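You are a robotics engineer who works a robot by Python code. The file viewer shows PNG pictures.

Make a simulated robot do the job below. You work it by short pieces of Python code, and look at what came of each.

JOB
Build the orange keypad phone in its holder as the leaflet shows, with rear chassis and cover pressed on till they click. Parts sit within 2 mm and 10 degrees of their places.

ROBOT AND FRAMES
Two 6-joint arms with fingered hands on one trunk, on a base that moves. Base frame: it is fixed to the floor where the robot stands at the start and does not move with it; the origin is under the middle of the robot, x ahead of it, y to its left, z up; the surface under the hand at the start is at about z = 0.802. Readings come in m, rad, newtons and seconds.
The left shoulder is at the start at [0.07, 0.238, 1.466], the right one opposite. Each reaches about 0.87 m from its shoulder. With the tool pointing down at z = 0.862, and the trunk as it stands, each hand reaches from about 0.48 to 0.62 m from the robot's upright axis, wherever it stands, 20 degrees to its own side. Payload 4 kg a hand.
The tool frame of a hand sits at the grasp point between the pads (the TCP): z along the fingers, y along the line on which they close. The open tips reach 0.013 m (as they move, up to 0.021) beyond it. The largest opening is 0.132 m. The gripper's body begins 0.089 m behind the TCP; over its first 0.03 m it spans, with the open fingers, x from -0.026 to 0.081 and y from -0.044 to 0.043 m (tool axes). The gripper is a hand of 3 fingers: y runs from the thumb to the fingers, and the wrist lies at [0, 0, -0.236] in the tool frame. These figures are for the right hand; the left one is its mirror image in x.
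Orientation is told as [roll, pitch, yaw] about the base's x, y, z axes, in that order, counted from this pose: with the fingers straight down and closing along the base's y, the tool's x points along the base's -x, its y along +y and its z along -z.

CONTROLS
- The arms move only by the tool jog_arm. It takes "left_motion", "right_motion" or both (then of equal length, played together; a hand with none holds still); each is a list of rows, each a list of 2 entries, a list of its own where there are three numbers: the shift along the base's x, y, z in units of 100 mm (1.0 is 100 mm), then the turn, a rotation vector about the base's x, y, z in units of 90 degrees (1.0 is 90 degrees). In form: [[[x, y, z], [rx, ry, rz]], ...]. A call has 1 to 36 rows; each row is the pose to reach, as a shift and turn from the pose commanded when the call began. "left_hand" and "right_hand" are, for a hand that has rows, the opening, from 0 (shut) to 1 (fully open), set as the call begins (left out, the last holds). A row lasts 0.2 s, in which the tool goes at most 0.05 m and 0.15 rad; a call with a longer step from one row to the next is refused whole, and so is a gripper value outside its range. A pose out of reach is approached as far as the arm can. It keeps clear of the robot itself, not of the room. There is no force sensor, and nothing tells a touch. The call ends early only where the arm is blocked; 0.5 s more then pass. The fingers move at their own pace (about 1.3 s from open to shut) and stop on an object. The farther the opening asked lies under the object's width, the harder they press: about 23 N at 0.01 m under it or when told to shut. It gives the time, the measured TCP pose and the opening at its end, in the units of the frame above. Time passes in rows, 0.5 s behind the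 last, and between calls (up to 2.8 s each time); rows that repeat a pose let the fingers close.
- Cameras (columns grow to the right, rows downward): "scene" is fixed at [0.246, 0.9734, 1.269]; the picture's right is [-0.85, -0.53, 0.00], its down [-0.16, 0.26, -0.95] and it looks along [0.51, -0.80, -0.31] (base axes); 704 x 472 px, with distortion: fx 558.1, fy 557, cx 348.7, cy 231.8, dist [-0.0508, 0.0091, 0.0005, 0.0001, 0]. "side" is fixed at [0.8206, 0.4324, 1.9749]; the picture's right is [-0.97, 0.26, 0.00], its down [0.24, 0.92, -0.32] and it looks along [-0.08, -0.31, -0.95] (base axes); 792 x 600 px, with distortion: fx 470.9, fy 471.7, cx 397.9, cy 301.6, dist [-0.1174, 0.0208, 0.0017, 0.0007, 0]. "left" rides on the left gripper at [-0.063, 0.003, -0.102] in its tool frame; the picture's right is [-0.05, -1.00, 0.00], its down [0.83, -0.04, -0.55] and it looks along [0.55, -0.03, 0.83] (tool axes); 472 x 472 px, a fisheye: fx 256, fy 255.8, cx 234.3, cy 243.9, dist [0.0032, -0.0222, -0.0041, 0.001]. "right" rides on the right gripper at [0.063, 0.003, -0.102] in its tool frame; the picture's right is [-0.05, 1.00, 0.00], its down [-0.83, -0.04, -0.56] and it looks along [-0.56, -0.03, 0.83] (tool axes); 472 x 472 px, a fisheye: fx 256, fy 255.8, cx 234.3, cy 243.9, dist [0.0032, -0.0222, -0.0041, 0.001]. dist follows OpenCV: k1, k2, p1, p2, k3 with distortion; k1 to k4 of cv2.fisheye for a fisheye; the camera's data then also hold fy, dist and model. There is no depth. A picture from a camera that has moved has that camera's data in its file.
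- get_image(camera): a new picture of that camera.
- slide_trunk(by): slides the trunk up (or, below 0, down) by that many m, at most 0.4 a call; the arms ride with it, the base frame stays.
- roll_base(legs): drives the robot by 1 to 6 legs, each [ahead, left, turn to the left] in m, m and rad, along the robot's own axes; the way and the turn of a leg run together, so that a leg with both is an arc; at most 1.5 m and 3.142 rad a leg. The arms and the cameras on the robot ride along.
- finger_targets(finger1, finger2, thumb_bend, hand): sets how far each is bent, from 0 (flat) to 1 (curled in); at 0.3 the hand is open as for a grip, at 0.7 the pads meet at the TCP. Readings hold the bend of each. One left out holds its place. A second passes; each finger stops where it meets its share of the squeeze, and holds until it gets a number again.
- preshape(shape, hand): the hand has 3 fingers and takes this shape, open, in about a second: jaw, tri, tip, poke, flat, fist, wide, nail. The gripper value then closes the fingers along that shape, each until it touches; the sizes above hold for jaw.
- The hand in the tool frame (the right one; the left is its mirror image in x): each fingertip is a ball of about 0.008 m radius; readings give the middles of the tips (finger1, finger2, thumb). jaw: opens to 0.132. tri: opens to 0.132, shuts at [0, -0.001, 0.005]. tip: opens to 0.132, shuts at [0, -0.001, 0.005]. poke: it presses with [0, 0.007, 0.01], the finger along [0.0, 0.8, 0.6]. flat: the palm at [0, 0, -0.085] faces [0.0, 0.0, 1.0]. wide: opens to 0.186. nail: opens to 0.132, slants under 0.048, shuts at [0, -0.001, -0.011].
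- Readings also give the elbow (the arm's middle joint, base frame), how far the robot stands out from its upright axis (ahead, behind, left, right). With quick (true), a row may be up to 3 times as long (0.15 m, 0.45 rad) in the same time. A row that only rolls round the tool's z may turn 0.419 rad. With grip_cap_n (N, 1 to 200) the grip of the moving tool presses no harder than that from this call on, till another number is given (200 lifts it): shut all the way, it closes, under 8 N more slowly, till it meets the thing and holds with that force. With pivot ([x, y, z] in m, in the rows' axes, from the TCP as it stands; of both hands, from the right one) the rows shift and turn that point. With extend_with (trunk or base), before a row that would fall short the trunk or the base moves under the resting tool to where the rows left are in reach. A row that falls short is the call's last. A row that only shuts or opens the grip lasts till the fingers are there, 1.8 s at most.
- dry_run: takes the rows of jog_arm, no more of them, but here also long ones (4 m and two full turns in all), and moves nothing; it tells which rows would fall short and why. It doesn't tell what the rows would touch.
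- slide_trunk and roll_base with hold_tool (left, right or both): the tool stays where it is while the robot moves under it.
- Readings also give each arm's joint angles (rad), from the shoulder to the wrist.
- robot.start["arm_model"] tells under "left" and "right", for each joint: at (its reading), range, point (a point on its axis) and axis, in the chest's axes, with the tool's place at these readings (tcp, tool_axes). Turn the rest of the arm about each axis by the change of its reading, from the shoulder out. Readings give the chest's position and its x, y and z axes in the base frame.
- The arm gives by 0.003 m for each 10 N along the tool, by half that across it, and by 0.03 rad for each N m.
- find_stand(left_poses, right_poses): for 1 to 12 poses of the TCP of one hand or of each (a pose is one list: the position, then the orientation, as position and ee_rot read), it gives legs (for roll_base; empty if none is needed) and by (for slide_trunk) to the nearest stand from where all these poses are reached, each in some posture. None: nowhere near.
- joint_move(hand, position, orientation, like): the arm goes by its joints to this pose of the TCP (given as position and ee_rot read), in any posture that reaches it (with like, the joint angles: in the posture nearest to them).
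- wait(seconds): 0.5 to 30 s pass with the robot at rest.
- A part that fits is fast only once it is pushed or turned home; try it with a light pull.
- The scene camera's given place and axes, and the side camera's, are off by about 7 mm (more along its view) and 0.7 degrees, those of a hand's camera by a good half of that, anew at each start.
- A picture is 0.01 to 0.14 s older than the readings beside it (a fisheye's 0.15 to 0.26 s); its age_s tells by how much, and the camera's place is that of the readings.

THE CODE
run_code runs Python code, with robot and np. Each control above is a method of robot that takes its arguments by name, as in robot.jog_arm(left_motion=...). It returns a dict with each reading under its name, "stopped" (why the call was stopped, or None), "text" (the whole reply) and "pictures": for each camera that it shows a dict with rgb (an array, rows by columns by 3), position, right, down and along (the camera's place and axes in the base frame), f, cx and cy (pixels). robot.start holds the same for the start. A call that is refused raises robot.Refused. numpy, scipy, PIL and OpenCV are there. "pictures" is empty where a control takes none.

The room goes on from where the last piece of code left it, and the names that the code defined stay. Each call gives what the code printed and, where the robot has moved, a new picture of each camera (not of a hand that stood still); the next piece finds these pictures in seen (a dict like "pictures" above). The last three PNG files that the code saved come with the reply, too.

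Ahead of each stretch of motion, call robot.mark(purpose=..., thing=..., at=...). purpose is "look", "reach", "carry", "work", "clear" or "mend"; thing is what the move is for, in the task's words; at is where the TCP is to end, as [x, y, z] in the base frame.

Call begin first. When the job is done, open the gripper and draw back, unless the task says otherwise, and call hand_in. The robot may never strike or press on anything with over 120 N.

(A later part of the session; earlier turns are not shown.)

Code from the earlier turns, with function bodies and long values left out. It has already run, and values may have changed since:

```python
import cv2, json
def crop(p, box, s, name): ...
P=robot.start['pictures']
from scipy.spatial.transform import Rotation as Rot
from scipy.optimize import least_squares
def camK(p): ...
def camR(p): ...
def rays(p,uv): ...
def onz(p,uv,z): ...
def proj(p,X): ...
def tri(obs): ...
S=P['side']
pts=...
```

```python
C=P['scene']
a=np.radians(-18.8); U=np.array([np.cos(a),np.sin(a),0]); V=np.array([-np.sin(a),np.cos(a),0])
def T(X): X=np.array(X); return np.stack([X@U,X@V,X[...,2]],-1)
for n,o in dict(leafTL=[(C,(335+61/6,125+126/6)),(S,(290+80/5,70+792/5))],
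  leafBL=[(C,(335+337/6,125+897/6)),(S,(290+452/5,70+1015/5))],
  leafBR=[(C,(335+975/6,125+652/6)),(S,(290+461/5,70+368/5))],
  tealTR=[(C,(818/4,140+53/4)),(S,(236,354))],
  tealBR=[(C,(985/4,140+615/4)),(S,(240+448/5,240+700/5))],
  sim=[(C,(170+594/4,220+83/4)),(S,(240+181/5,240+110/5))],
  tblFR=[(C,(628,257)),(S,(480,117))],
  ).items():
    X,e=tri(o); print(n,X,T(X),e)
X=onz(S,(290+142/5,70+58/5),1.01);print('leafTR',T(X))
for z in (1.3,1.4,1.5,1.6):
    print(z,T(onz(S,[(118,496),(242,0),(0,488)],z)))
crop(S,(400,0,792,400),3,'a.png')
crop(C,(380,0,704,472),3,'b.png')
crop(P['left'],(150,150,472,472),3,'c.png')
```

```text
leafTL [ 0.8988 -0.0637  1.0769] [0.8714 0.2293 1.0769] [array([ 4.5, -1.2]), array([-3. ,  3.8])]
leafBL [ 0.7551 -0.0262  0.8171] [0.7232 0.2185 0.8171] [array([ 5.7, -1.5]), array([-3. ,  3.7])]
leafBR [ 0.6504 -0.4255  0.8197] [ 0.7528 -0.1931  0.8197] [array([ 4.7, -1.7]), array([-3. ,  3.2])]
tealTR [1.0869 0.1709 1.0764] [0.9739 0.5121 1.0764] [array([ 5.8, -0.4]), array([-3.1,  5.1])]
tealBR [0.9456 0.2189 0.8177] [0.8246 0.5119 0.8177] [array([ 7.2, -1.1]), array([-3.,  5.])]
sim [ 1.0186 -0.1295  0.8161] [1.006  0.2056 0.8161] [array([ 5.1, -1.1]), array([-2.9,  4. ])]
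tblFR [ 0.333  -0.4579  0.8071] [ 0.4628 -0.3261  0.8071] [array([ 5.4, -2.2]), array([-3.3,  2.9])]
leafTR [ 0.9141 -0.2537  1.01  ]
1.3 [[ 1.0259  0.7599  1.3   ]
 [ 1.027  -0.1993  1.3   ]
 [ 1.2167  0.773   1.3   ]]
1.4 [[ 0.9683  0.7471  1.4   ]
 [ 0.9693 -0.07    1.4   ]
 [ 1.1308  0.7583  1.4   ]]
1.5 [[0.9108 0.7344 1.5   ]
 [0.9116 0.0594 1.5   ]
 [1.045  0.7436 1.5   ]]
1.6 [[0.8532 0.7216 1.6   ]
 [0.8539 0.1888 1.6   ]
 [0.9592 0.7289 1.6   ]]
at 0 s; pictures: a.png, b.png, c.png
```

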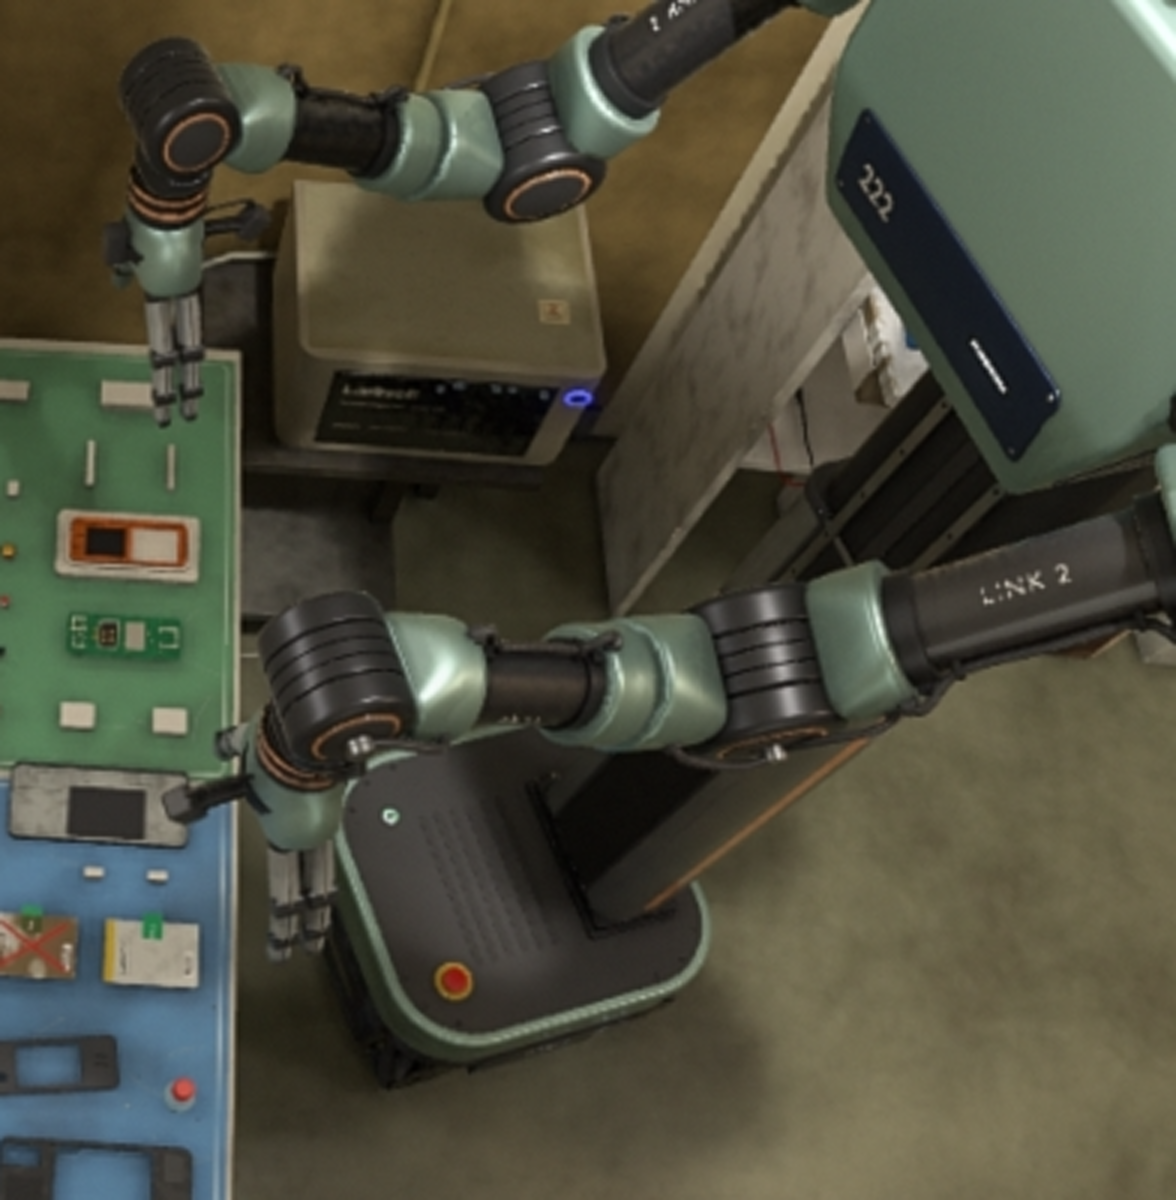

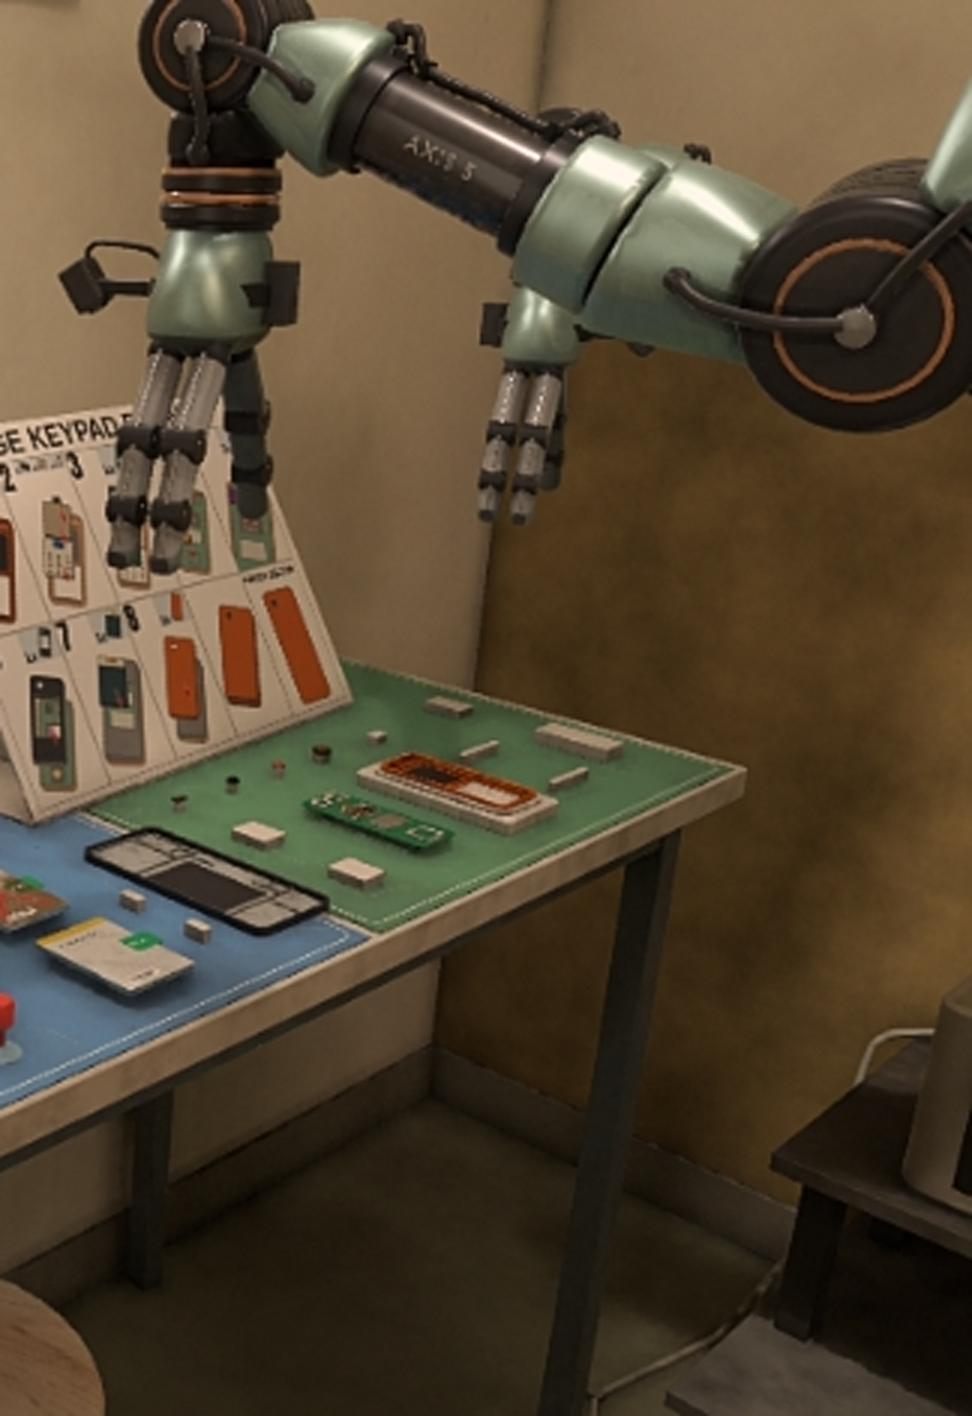

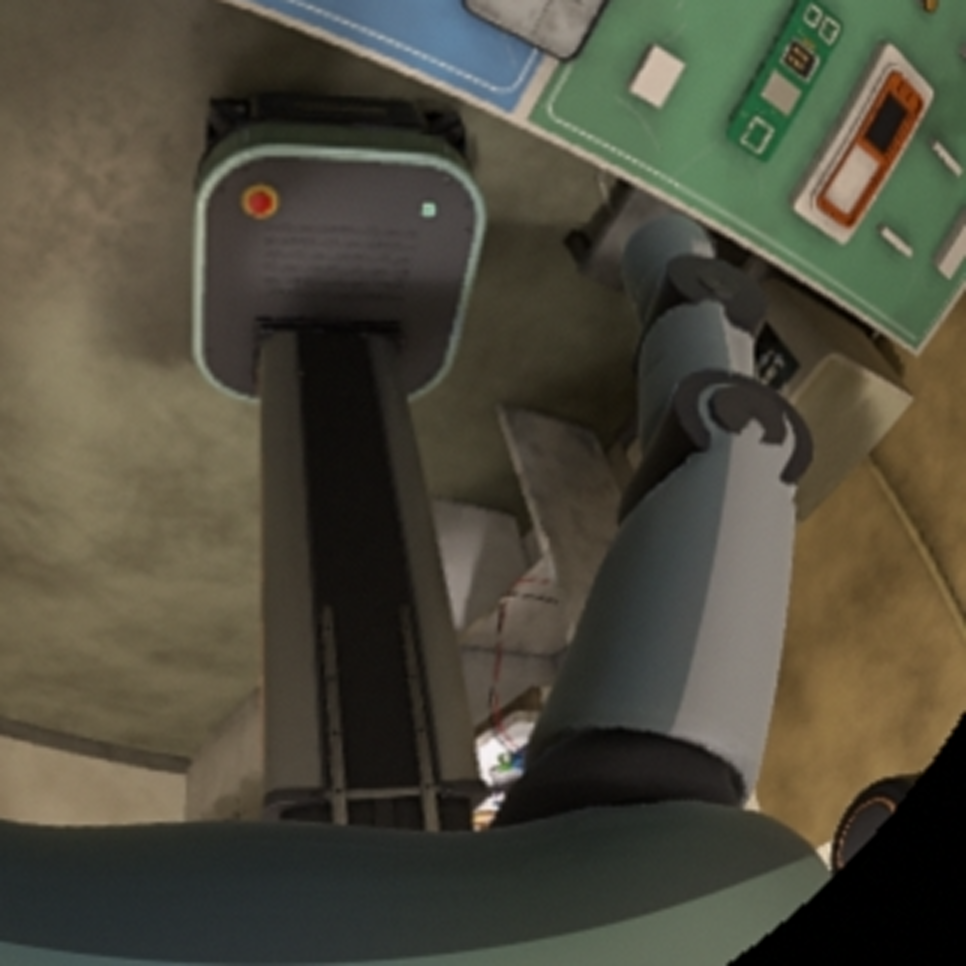

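```python
import time
AM=robot.start['arm_model']
def fk(side,q):
    m=AM[side]; R=np.eye(3); t=np.zeros(3); pts=[]
    for i in range(7):
        ax=np.array(m['axis'][i]); p=np.array(m['point'][i]); pts.append(R@p+t)
        if np.linalg.norm(ax)<.5: continue
        Ri=Rot.from_rotvec(ax/np.linalg.norm(ax)*(q[i]-m['at'][i])).as_matrix()
        t=t+R@(p-Ri@p); R=R@Ri
    return R@np.array(m['tcp'])+t, R@np.array(m['tool_axes']).T, np.array(pts)
R0=np.diag([-1.,1,-1])
def Rtool(rpy): return Rot.from_euler('xyz',rpy).as_matrix()@R0
def rpy_of(R): return Rot.from_matrix(R@R0.T).as_euler('xyz')
def Rz(a): return Rot.from_euler('z',a).as_matrix()
def ik(side,pos,R,stand,q0=None):
    x,y,h,zc=stand; Rb=Rz(h); pc=Rb.T@(np.array(pos)-[x,y,zc])-[0.002,0,0]; Rc=Rb.T@R
    m=AM[side]; idx=[0,1,3,4,5,6]; lo=np.array(m['range'])[idx,0]; hi=np.array(m['range'])[idx,1]
    def full(z): q=np.zeros(7); q[idx]=z; return q
    def f(z):
        p,Rr,_=fk(side,full(z)); return np.r_[p-pc,0.2*Rot.from_matrix(Rr@Rc.T).as_rotvec()]
    q0=np.array(m['at'] if q0 is None else q0)
    s=least_squares(f,np.clip(q0[idx],lo+1e-3,hi-1e-3),bounds=(lo,hi))
    q=full(s.x); _,_,pts=fk(side,q)
    return q,np.linalg.norm(s.fun),(pts+[0.002,0,0])@Rb.T+[x,y,zc]
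def B(u,v,z=0): return U*u+V*v+np.array([0,0,z])
L=P['left']; Rr=P['right']
# robot base and column
print('base top',[tri([(L,a_),(S,b_)]) for a_,b_ in [((150+260/3,150+201/3),(400+454/3,980/3)),((150+428/3,150+209/3),(400+391/3,816/3)),((150+257/3,150+320/3),(400+592/3,935/3)),((150+401/3,150+326/3),(400+529/3,783/3))]])
print('base floor corners',onz(L,[(150+209/3,150+100/3),(150+455/3,150+110/3)],0.03))
print('marble foot',T(onz(S,[(400+612/3,612/3),(400+597/3,480/3)],0.0)),T(onz(L,(150+500/3,150+407/3),0.0)))
print('oven top',tri([(L,(150+912/3,150+398/3)),(S,(400+297/3,183/3))]))
for z in (0.1,0.45): print('oven stand',z,T(onz(S,[(400+395/3,620/3),(400+545/3,485/3)],z)),T(onz(C,[(380+667/3,1395/3),(380+772/3,1160/3)],z)))
for z in (0.42,0.45,0.5): print('stool',z,T(onz(C,[(276,460),(414,455),(345,420)],z)))
print('leg',T(onz(C,[(380+650/3,860/3)],0.72)),T(onz(C,[(380+145/3,1285/3)],0.0)), 'room corner',T(onz(C,(380+437/3,1100/3),0.0)))
for z in (1.5,1.55,1.6,1.65): print('shelf',z,T(onz(S,[(100,0),(0,235),(118,496),(242,0)],z)))
for z in (0,0.8,0.9): print('left furniture',z,T(onz(S,[(480,590),(790,598),(698,555)],z)))
crop(S,(0,0,396,600),2,'a.png')
```

```text
base top [(array([0.1084, 0.1107, 0.1987]), [array([0.3, 0.4]), array([-0.3,  0.4])]), (array([ 0.0898, -0.1482,  0.1547]), [array([-0.5, -0.2]), array([-0. , -0.6])]), (array([-0.0864,  0.1053,  0.224 ]), [array([0.1, 0.1]), array([-0. ,  0.2])]), (array([-0.0861, -0.1224,  0.2246]), [array([-0.3, -0.1]), array([-0. , -0.3])])]
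base floor corners [[ 0.2004  0.1967  0.03  ]
 [ 0.2102 -0.2033  0.03  ]]
marble foot [[-0.2904 -0.5651  0.    ]
 [-0.2895 -0.8242 -0.    ]] [-0.297  -0.5773  0.    ]
oven top (array([ 0.0639, -0.8843,  0.589 ]), [array([-0.5,  0.6]), array([-0.9, -0.1])])
oven stand 0.1 [[ 0.1014 -0.4572  0.1   ]
 [-0.1545 -0.7294  0.1   ]] [[ 0.4923 -0.4391  0.1   ]
 [ 0.6178 -0.9376  0.1   ]]
oven stand 0.45 [[ 0.2015 -0.2461  0.45  ]
 [-0.0066 -0.4675  0.45  ]] [[ 0.3207 -0.008   0.45  ]
 [ 0.4086 -0.3573  0.45  ]]
stool 0.42 [[0.7998 0.4951 0.42  ]
 [0.6211 0.2478 0.42  ]
 [0.8157 0.2887 0.42  ]]
stool 0.45 [[0.7686 0.513  0.45  ]
 [0.5963 0.2744 0.45  ]
 [0.784  0.3139 0.45  ]]
stool 0.5 [[0.7168 0.5428 0.5   ]
 [0.555  0.3187 0.5   ]
 [0.7312 0.3558 0.5   ]]
leg [ 0.5162 -0.2721  0.72  ] [ 1.035  -0.2637  0.    ] room corner [ 1.0567 -0.886   0.    ]
shelf 1.5 [[1.146  0.0507 1.5   ]
 [1.1449 0.4603 1.5   ]
 [0.9108 0.7344 1.5   ]
 [0.9116 0.0594 1.5   ]]
shelf 1.55 [[1.0925 0.1163 1.55  ]
 [1.0915 0.4828 1.55  ]
 [0.882  0.728  1.55  ]
 [0.8827 0.1241 1.55  ]]
shelf 1.6 [[1.0389 0.1819 1.6   ]
 [1.0381 0.5053 1.6   ]
 [0.8532 0.7216 1.6   ]
 [0.8539 0.1888 1.6   ]]
shelf 1.65 [[0.9854 0.2475 1.65  ]
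 [0.9846 0.5277 1.65  ]
 [0.8245 0.7152 1.65  ]
 [0.825  0.2535 1.65  ]]
left furniture 0 [[ 0.2919  1.142  -0.    ]
 [-0.9878  1.1583  0.    ]
 [-0.5919  0.9933  0.    ]]
left furniture 0.8 [[ 0.4319  0.9523  0.8   ]
 [-0.3294  0.962   0.8   ]
 [-0.0939  0.8639  0.8   ]]
left furniture 0.9 [[ 0.4494  0.9286  0.9   ]
 [-0.2471  0.9375  0.9   ]
 [-0.0317  0.8477  0.9   ]]
at 0 s; pictures: a.png
```

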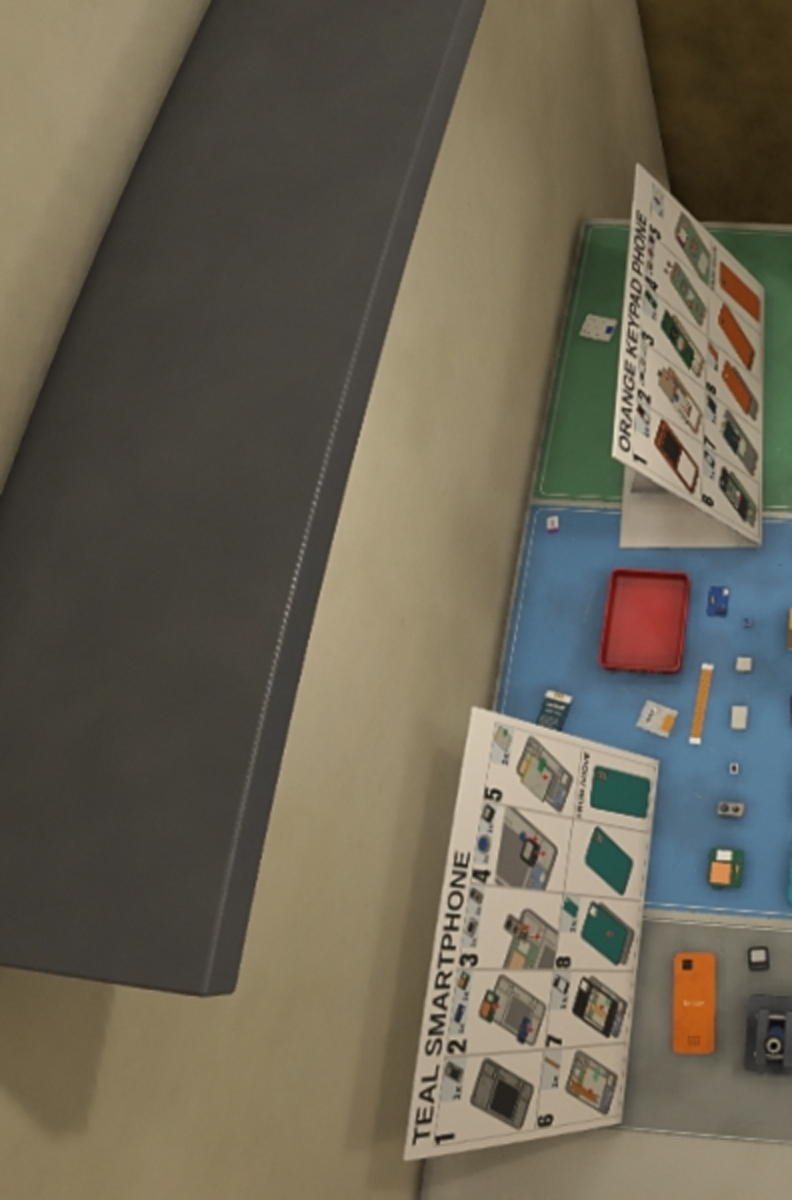

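```python
import pickle
from scipy.spatial.transform import Slerp
from scipy.interpolate import CubicSpline, PchipInterpolator
ST=dict(robot.start); PICS={}
for k,v in P.items(): PICS['start_'+k]=dict(v,cam=k,st=dict((a,b) for a,b in ST.items() if a not in('pictures','arm_model')))
def upd(r):
    for k,v in r.items():
        if k not in('pictures',): ST[k]=v
    if r.get('stopped'): print('STOPPED:',r['stopped'])
    return r
def pose(side): return np.array(ST[side+'_position'],float),Rtool(ST[side+'_ee_rot'])
def show(side):
    p,R=pose(side); print(side,'pos',p,'T',T(p),'rpy',np.degrees(ST[side+'_ee_rot']).round(1),'w',ST[side+'_width'],'q',ST[side+'_joint angles'],'base',ST['robot x, y, heading'],'chest',ST['chest position'][2],'t',ST['time'])
def snap(cam,name):
    r=robot.get_image(camera=cam); p=r['pictures'][cam]
    for k,v in r.items():
        if k!='pictures': ST[k]=v
    PICS[name]=dict(p,cam=cam,st=dict((a,b) for a,b in ST.items() if a not in('pictures','arm_model')))
    return PICS[name]
def path_rows(p0,R0_,way,vmax=0.04,wmax=0.12,ease=True,nrows=None):
    # way: list of (pos,R); smooth path through the way points
    ps=[np.array(p0)]+[np.array(w[0],float) for w in way]; Rs=[R0_]+[w[1] for w in way]
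    RR=Rot.from_matrix(np.array(Rs))
    seg=[max(np.linalg.norm(ps[i+1]-ps[i])/vmax,(RR[i+1]*RR[i].inv()).magnitude()/wmax,1e-3) for i in range(len(way))]
    s=np.r_[0,np.cumsum(seg)]
    fp=PchipInterpolator(s,np.array(ps)); fr=Slerp(s,RR)
    n=nrows or max(1,int(np.ceil(s[-1]+(1.5 if ease and s[-1]>1.5 else 0))))
    while True:
        w=np.ones(n)
        if ease and n>=4: w[0]=.55; w[-1]=.35; w[-2]=.7
        t=np.minimum(np.cumsum(w)/w.sum()*s[-1],s[-1])
        pp=fp(t); rr=fr(t)
        d=np.linalg.norm(np.diff(np.vstack([ps[0],pp]),axis=0),axis=1).max()
        al=Rot.concatenate([RR[0],rr]); da=(al[1:]*al[:-1].inv()).magnitude().max()
        if (d<0.049 and da<0.147) or nrows: break
        n+=1
    return [[((pp[i]-ps[0])/0.1).tolist(),((rr[i]*RR[0].inv()).as_rotvec()/(np.pi/2)).tolist()] for i in range(n)]
def go(side,way,hand=None,dry=False,vmax=0.04,wmax=0.12,hold=0,**kw):
    p0,R0_=pose(side); rows=path_rows(p0,R0_,way,vmax,wmax); rows+= [rows[-1]]*hold
    a={side+'_motion':rows}
    if dry:
        r=robot.dry_run(**a); print(len(rows),'rows:',r['text'][:600]); return r
    if hand is not None: a[side+'_hand']=hand
    r=upd(robot.jog_arm(**a,**kw)); show(side); return r
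def rel(side,d,rv=(0,0,0),n=1,hand=None,hold=0,**kw):
    rows=[[(np.array(d)*(i+1)/n/0.1).tolist(),(np.array(rv)*(i+1)/n/(np.pi/2)).tolist()] for i in range(n)]; rows+=[rows[-1]]*hold
    a={side+'_motion':rows}
    if hand is not None: a[side+'_hand']=hand
    r=upd(robot.jog_arm(**a,**kw)); show(side); return r
A0=np.radians(-18.8)
def Ry(deg): return Rtool([0,0,A0+np.radians(deg)])
stand=(0.17,0.04,0,1.467)
for n,p in dict(look=B(0.66,0.092,1.03),ear=B(0.676,0.092,0.81),hold=B(0.56,-0.094,0.81),holdhi=B(0.56,-0.094,0.95),board=B(0.56,0.006,0.81),spk=B(0.676,-0.08,0.81)).items():
    for yw in (0,-90,-180):
        q,e,pts=ik('right',p,Ry(yw),stand); print(n,yw,q.round(2),round(e,4),pts[3].round(2))
print(robot.find_stand(right_poses=[list(B(0.987,-0.129,0.805))+[0,0,A0]])['text'])
```

```text
look 0 [ 0.27 -0.23  0.    1.68 -0.24 -1.95 -1.27] 0.0 [ 0.35 -0.12  1.18]
look -90 [ 0.27 -0.23  0.    1.68 -0.24 -1.95  0.3 ] 0.0 [ 0.35 -0.12  1.18]
look -180 [ 0.12  0.36  0.    2.11  0.9  -2.01 -3.  ] 0.2367 [ 0.3  -0.31  1.17]
ear 0 [ 0.38 -0.12  0.    0.82 -0.12 -1.21 -1.16] 0.0 [ 0.39 -0.16  1.18]
ear -90 [ 0.38 -0.12  0.    0.82 -0.12 -1.21  0.41] 0.0 [ 0.39 -0.16  1.18]
ear -180 [ 0.58 -0.25  0.    0.03 -1.23 -0.59 -3.  ] 0.128 [ 0.43 -0.12  1.23]
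hold 0 [-0.21  0.2   0.    1.52  0.2  -1.32 -1.25] 0.0 [ 0.2  -0.26  1.15]
hold -90 [-0.21  0.2   0.    1.52  0.2  -1.32  0.32] 0.0 [ 0.2  -0.26  1.15]
hold -180 [-1.15  1.88  0.    2.1   0.61 -0.33 -3.  ] 0.1857 [ 0.34 -0.5   1.48]
holdhi 0 [-0.28  0.35  0.    2.01  0.34 -1.71 -1.1 ] 0.0 [ 0.19 -0.31  1.17]
holdhi -90 [-0.28  0.35  0.    2.01  0.34 -1.71  0.48] 0.0 [ 0.19 -0.31  1.17]
holdhi -180 [-1.15  2.51  0.    2.14  0.78 -0.26 -2.59] 0.0594 [ 0.49 -0.39  1.55]
board 0 [-0.12 -0.06  0.    1.46 -0.06 -1.34 -1.24] 0.0 [ 0.23 -0.18  1.15]
board -90 [-0.12 -0.06  0.    1.46 -0.06 -1.34  0.33] 0.0 [ 0.23 -0.18  1.15]
board -180 [-0.35 -0.17  0.    1.13 -1.5  -0.29 -3.  ] 0.1662 [ 0.16 -0.14  1.16]
spk 0 [ 0.17  0.2   0.    1.1   0.2  -1.28 -1.34] 0.0 [ 0.32 -0.26  1.16]
spk -90 [ 0.17  0.2   0.    1.1   0.2  -1.28  0.23] 0.0 [ 0.32 -0.26  1.16]
spk -180 [ 0.17  0.22  0.    1.1  -2.86  1.28 -1.36] 0.0094 [ 0.32 -0.27  1.16]
legs: [[0.3, -0.075, 0.0], [0.0, 0.0, 0.262]]
by: -0.3
at 0 s; pictures: scene, side
```

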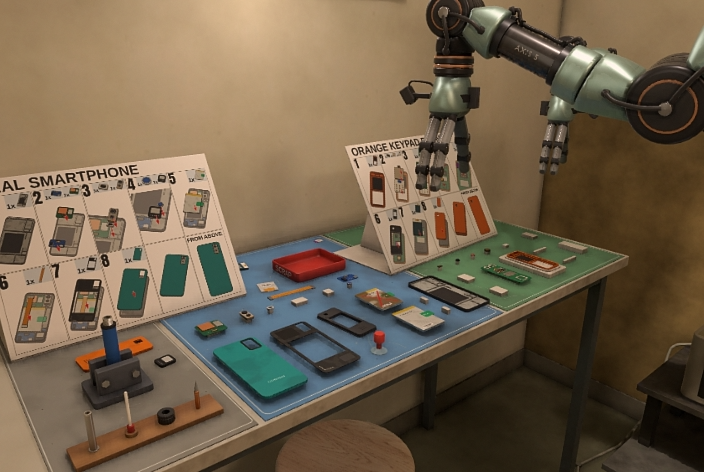

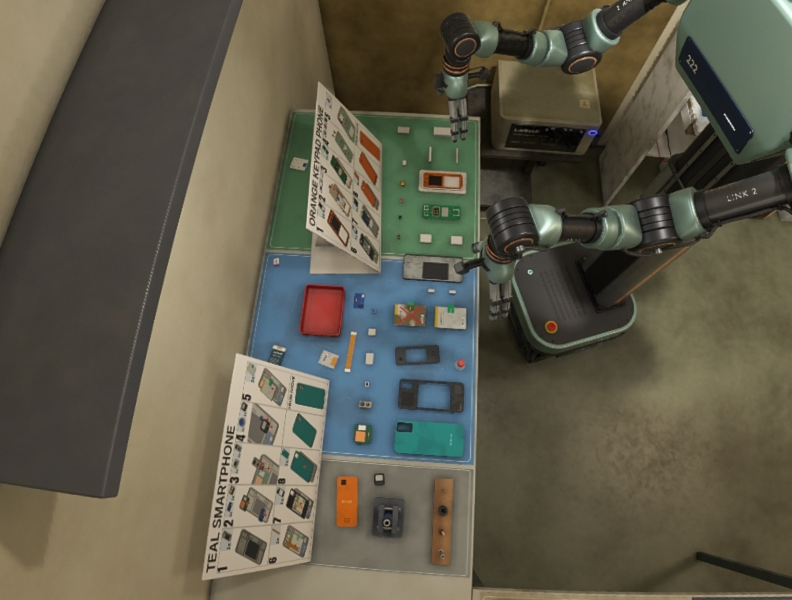

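```python
robot.mark(purpose='reach',thing='earpiece',at=B(0.676,0.092,0.82).tolist())
upd(robot.roll_base(legs=[[0.17,0.04,0.0]])); show('right')
snap('right','r1'); snap('left','l1')
go('right',[(B(0.65,0.092,1.03),Ry(0))])
snap('right','r2'); snap('scene','c2'); snap('side','s2')
crop(PICS['r2'],(90,200,380,440),4,'a.png')
crop(PICS['r1'],(90,150,380,440),4,'b.png')
```

```text
right pos [ 0.6643 -0.2856  1.0359] T [ 0.7209 -0.0563  1.0359] rpy [ 0.1  0.2 -0.1] w 0.1321 q [0.297, 0.269, 0.0, 1.67, 0.279, -1.962, -1.541] base [0.1686, 0.0357, 0.0] chest 1.4661 t 2.2
right pos [ 0.6464 -0.1512  1.0312] T [0.6606 0.0652 1.0312] rpy [ -0.2  -0.2 -15.1] w 0.1321 q [0.243, -0.166, 0.0, 1.756, -0.178, -1.991, -1.342] base [0.1684, 0.0356, 0.0] chest 1.4663 t 4.2
at 4 s; pictures: scene, right, left, side, a.png, b.png
```

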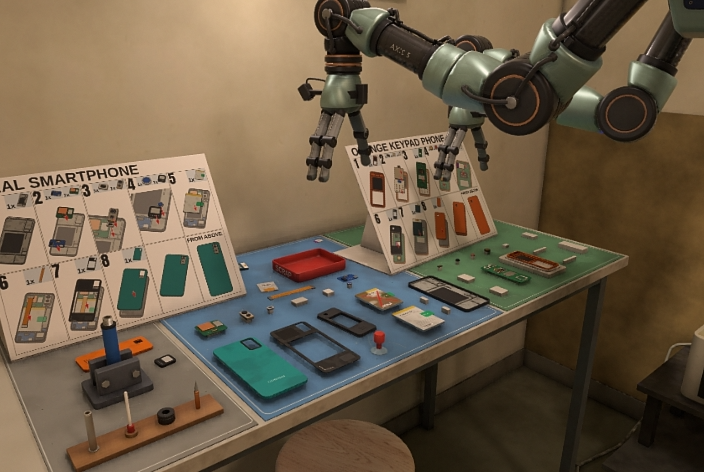

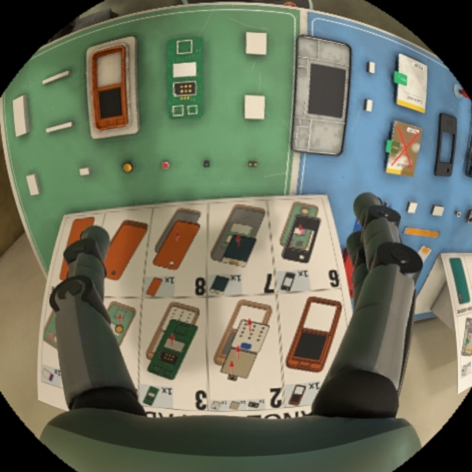

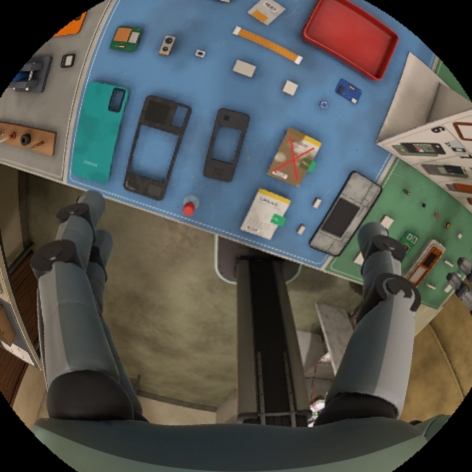

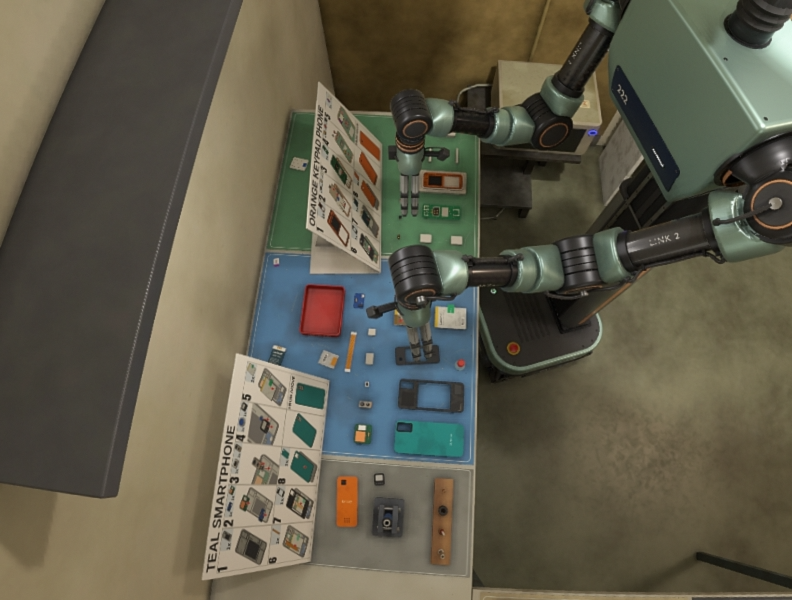

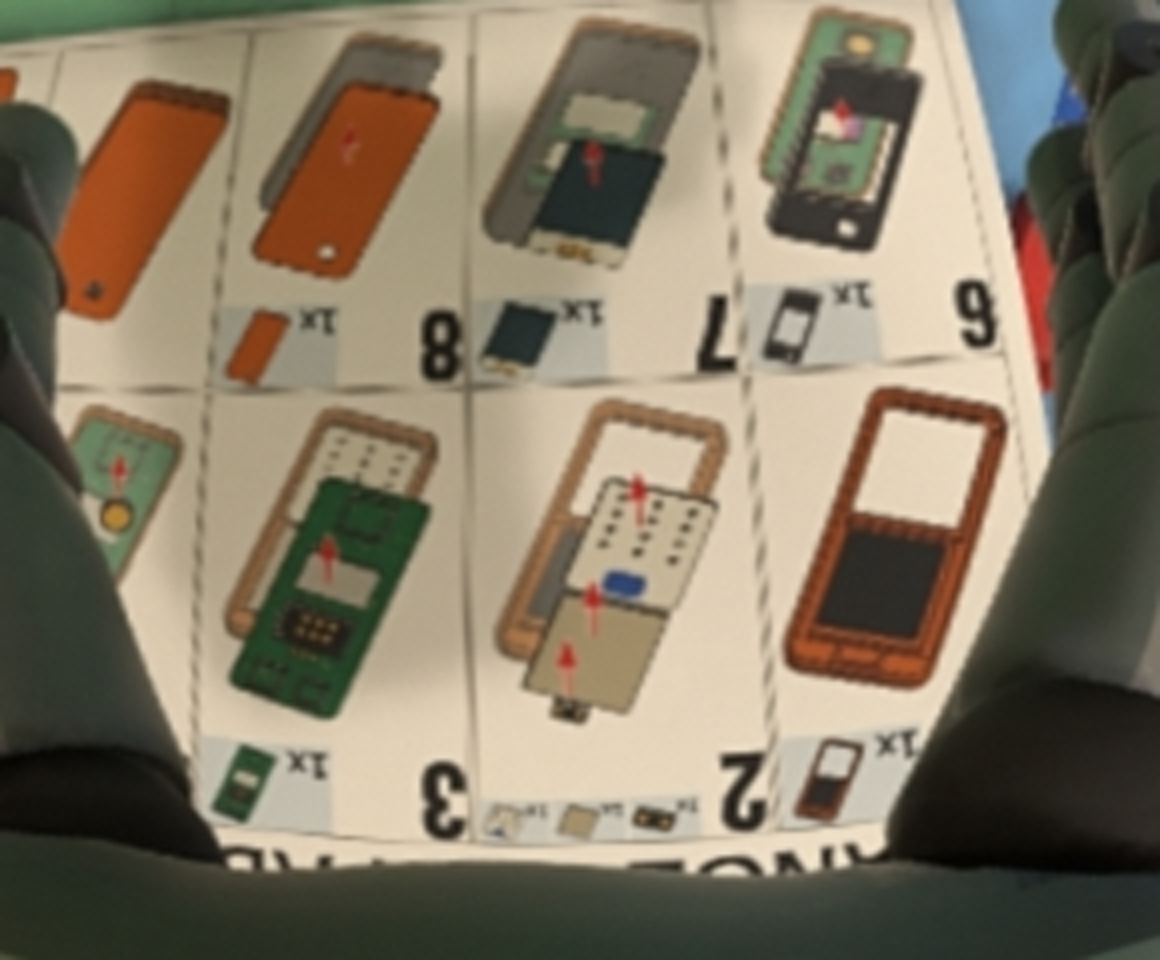

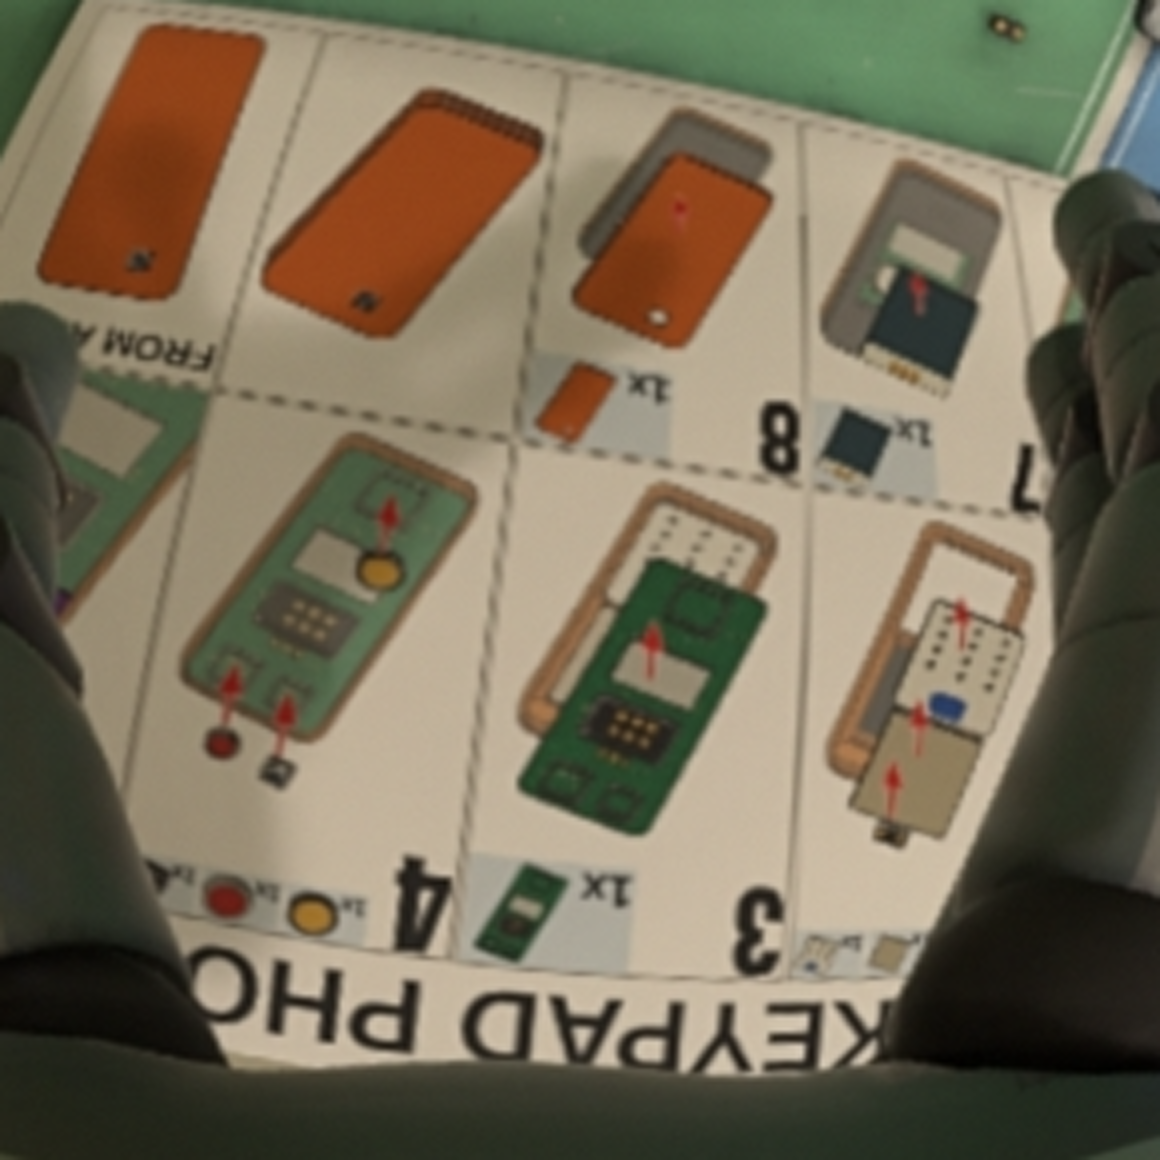

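```python
r=upd(robot.preshape(shape='nail',hand='right')); print(r['text'])
r=go('right',[(B(0.66,0.085,0.90),Ry(0))],hand=0.25); print(r['text'])
snap('right','r3'); snap('scene','c3'); snap('side','s3')
crop(PICS['r3'],(0,0,472,472),2.5,'a.png')
crop(PICS['c3'],(400,150,520,290),8,'b.png')
```

```text
time: 5.1
left_position: [0.7375, 0.1846, 1.086]
left_ee_rot: [0.0, 0.003, -0.003]
left_width: 0.1321
left_shape: jaw
left_bend: [0.3, 0.3, 0.3]
left_fingertips: [[-0.0111, 0.0731, 0.0049], [0.0121, 0.0737, 0.0044], [-0.0006, -0.0746, 0.0042]]
left_joint angles: [0.574, -0.23, 0.0, 1.415, -0.213, -1.993, 1.609]
left_elbow: [0.4317, 0.2029, 1.219]
right_position: [0.6464, -0.1513, 1.0313]
right_ee_rot: [-0.003, -0.001, -0.263]
right_width: 0.1321
right_shape: nail
right_bend: [0.3, 0.3, 0.3]
right_fingertips: [[0.0124, 0.0739, 0.0048], [-0.0113, 0.0739, 0.0047], [-0.0003, -0.0745, 0.0041]]
right_joint angles: [0.243, -0.166, 0.0, 1.756, -0.178, -1.993, -1.342]
right_elbow: [0.3422, -0.1493, 1.1641]
trunk travel left (down, up): [-0.912, 0.028]
robot x, y, heading: [0.1684, 0.0356, 0.0]
stands out: [0.654, 0.265, 0.303, 0.301]
chest position: [0.1733, 0.0383, 1.4663]
chest axes: [[1.0, -0.0021, -0.0027], [0.0021, 1.0, 0.0001], [0.0027, -0.0001, 1.0]]
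right pos [ 0.649  -0.1298  0.8979] T [0.6562 0.0863 0.8979] rpy [  0.1   0.2 -18.7] w 0.0529 q [0.202, -0.168, 0.0, 1.377, -0.162, -1.583, -1.213] base [0.1684, 0.0356, 0.0] chest 1.4663 t 6.6
time: 6.6
left_position: [0.7375, 0.1847, 1.0861]
left_ee_rot: [0.0, 0.003, -0.003]
left_width: 0.1321
left_shape: jaw
left_bend: [0.3, 0.3, 0.3]
left_fingertips: [[-0.0111, 0.0731, 0.0049], [0.0121, 0.0737, 0.0044], [-0.0006, -0.0746, 0.0042]]
left_joint angles: [0.574, -0.23, 0.0, 1.415, -0.213, -1.993, 1.609]
left_elbow: [0.4317, 0.2029, 1.219]
right_position: [0.649, -0.1298, 0.8979]
right_ee_rot: [0.002, 0.004, -0.327]
right_width: 0.0529
right_shape: nail
right_bend: [0.61, 0.61, 0.44]
right_fingertips: [[0.0114, 0.0295, -0.0103], [-0.0121, 0.0289, -0.0098], [0.0002, -0.0423, 0.0012]]
right_joint angles: [0.202, -0.168, 0.0, 1.377, -0.162, -1.583, -1.213]
right_elbow: [0.3336, -0.145, 1.1644]
right joints allow a turn about the tool's z of: [4.189, -1.745]
trunk travel left (down, up): [-0.912, 0.028]
robot x, y, heading: [0.1684, 0.0356, 0.0]
stands out: [0.654, 0.265, 0.304, 0.301]
chest position: [0.1733, 0.0385, 1.4663]
chest axes: [[1.0, -0.0021, -0.0027], [0.0021, 1.0, 0.0], [0.0027, 0.0, 1.0]]
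at 7 s; pictures: scene, right, side, a.png, b.png
```

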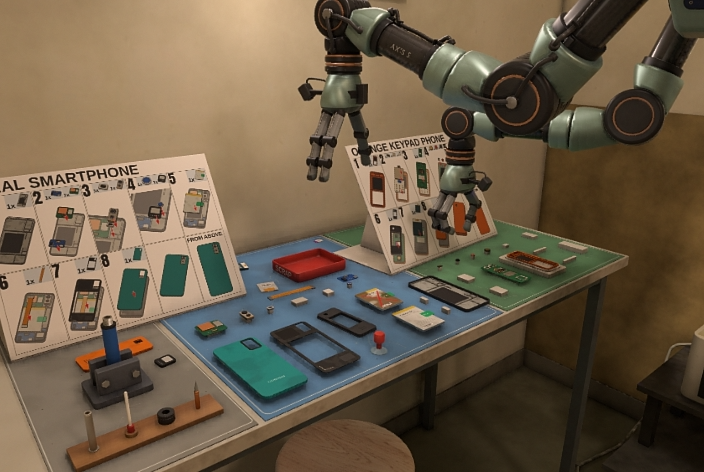

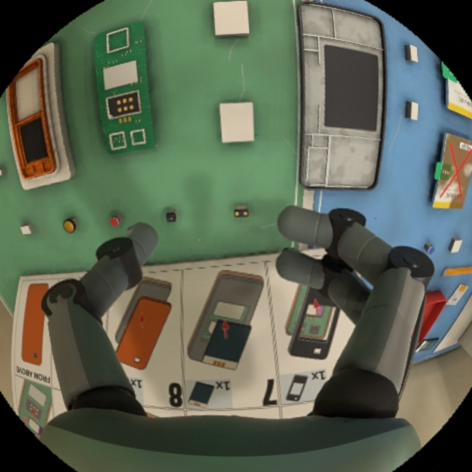

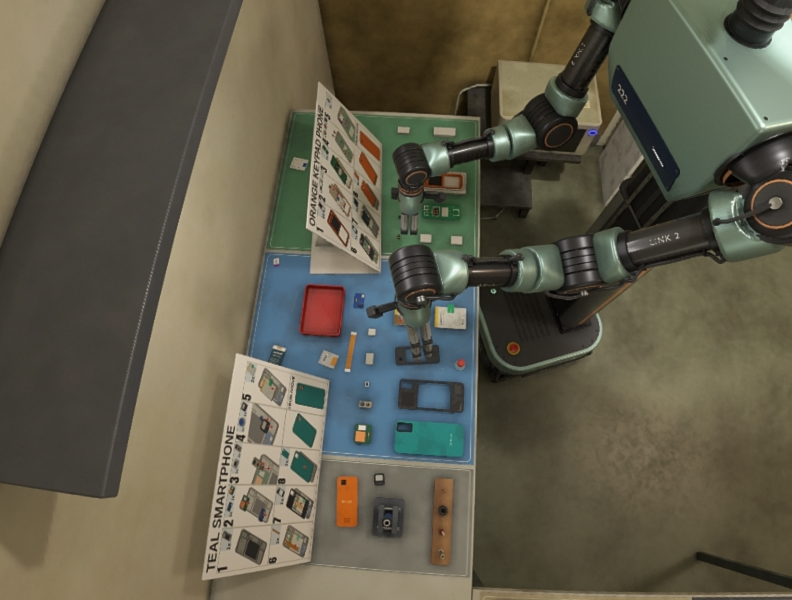

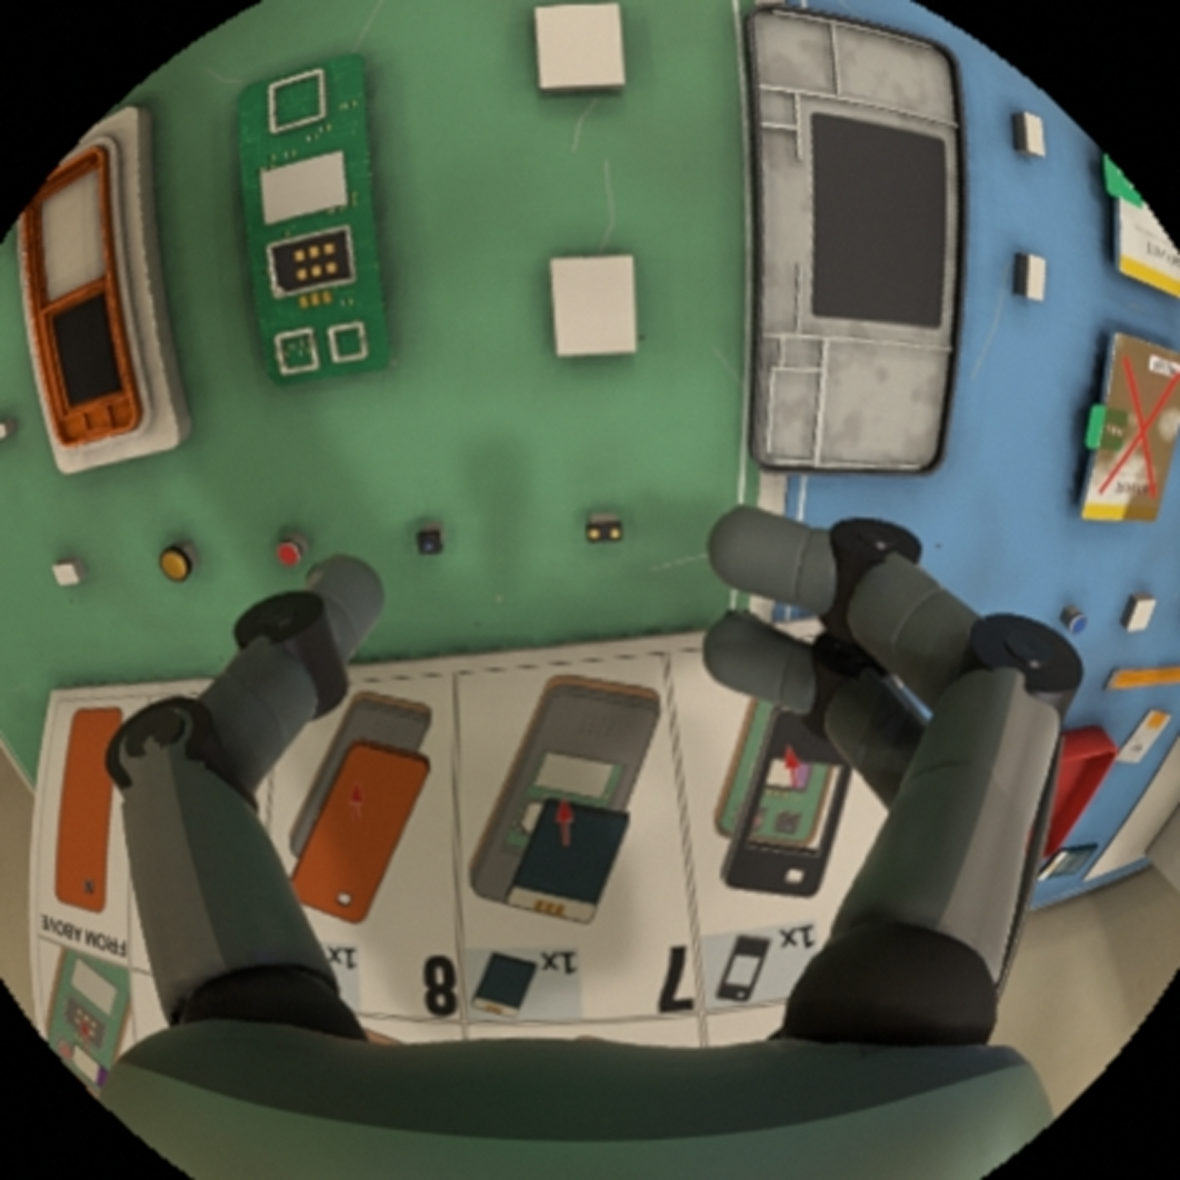

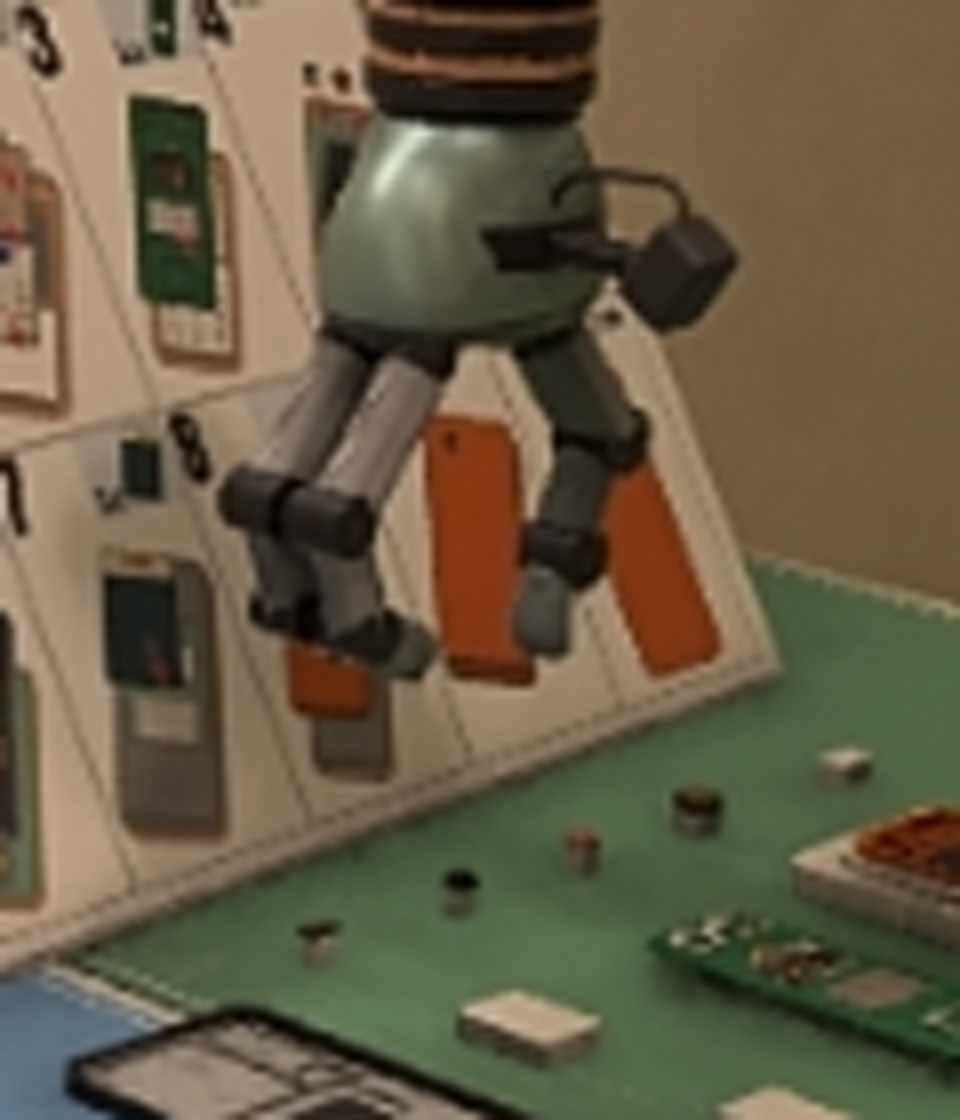

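```python
p=snap('right','r3b'); snap('scene','c3b'); print({k:v for k,v in ST.items() if k.startswith('right') or k=='time'})
crop(p,(100,150,400,350),4,'a.png')
crop(PICS['c3b'],(420,180,500,250),12,'b.png')
```

```text
{'time': 6.6, 'right_position': [0.649, -0.1298, 0.8979], 'right_ee_rot': [0.002, 0.004, -0.327], 'right_width': 0.0529, 'right_shape': 'nail', 'right_bend': [0.61, 0.61, 0.44], 'right_fingertips': [[0.0114, 0.0295, -0.0103], [-0.0121, 0.0289, -0.0098], [0.0002, -0.0423, 0.0012]], 'right_joint angles': [0.202, -0.168, 0.0, 1.377, -0.162, -1.583, -1.213], 'right_elbow': [0.3336, -0.145, 1.1644], 'right hand out of reach, approached as far as the arm can': "row 5 (row 5: the arm would meet the robot's body; short by 0.019 m and 0.035 rad)", "right joints allow a turn about the tool's z of": [4.189, -1.745]}
at 7 s; pictures: a.png, b.png
```

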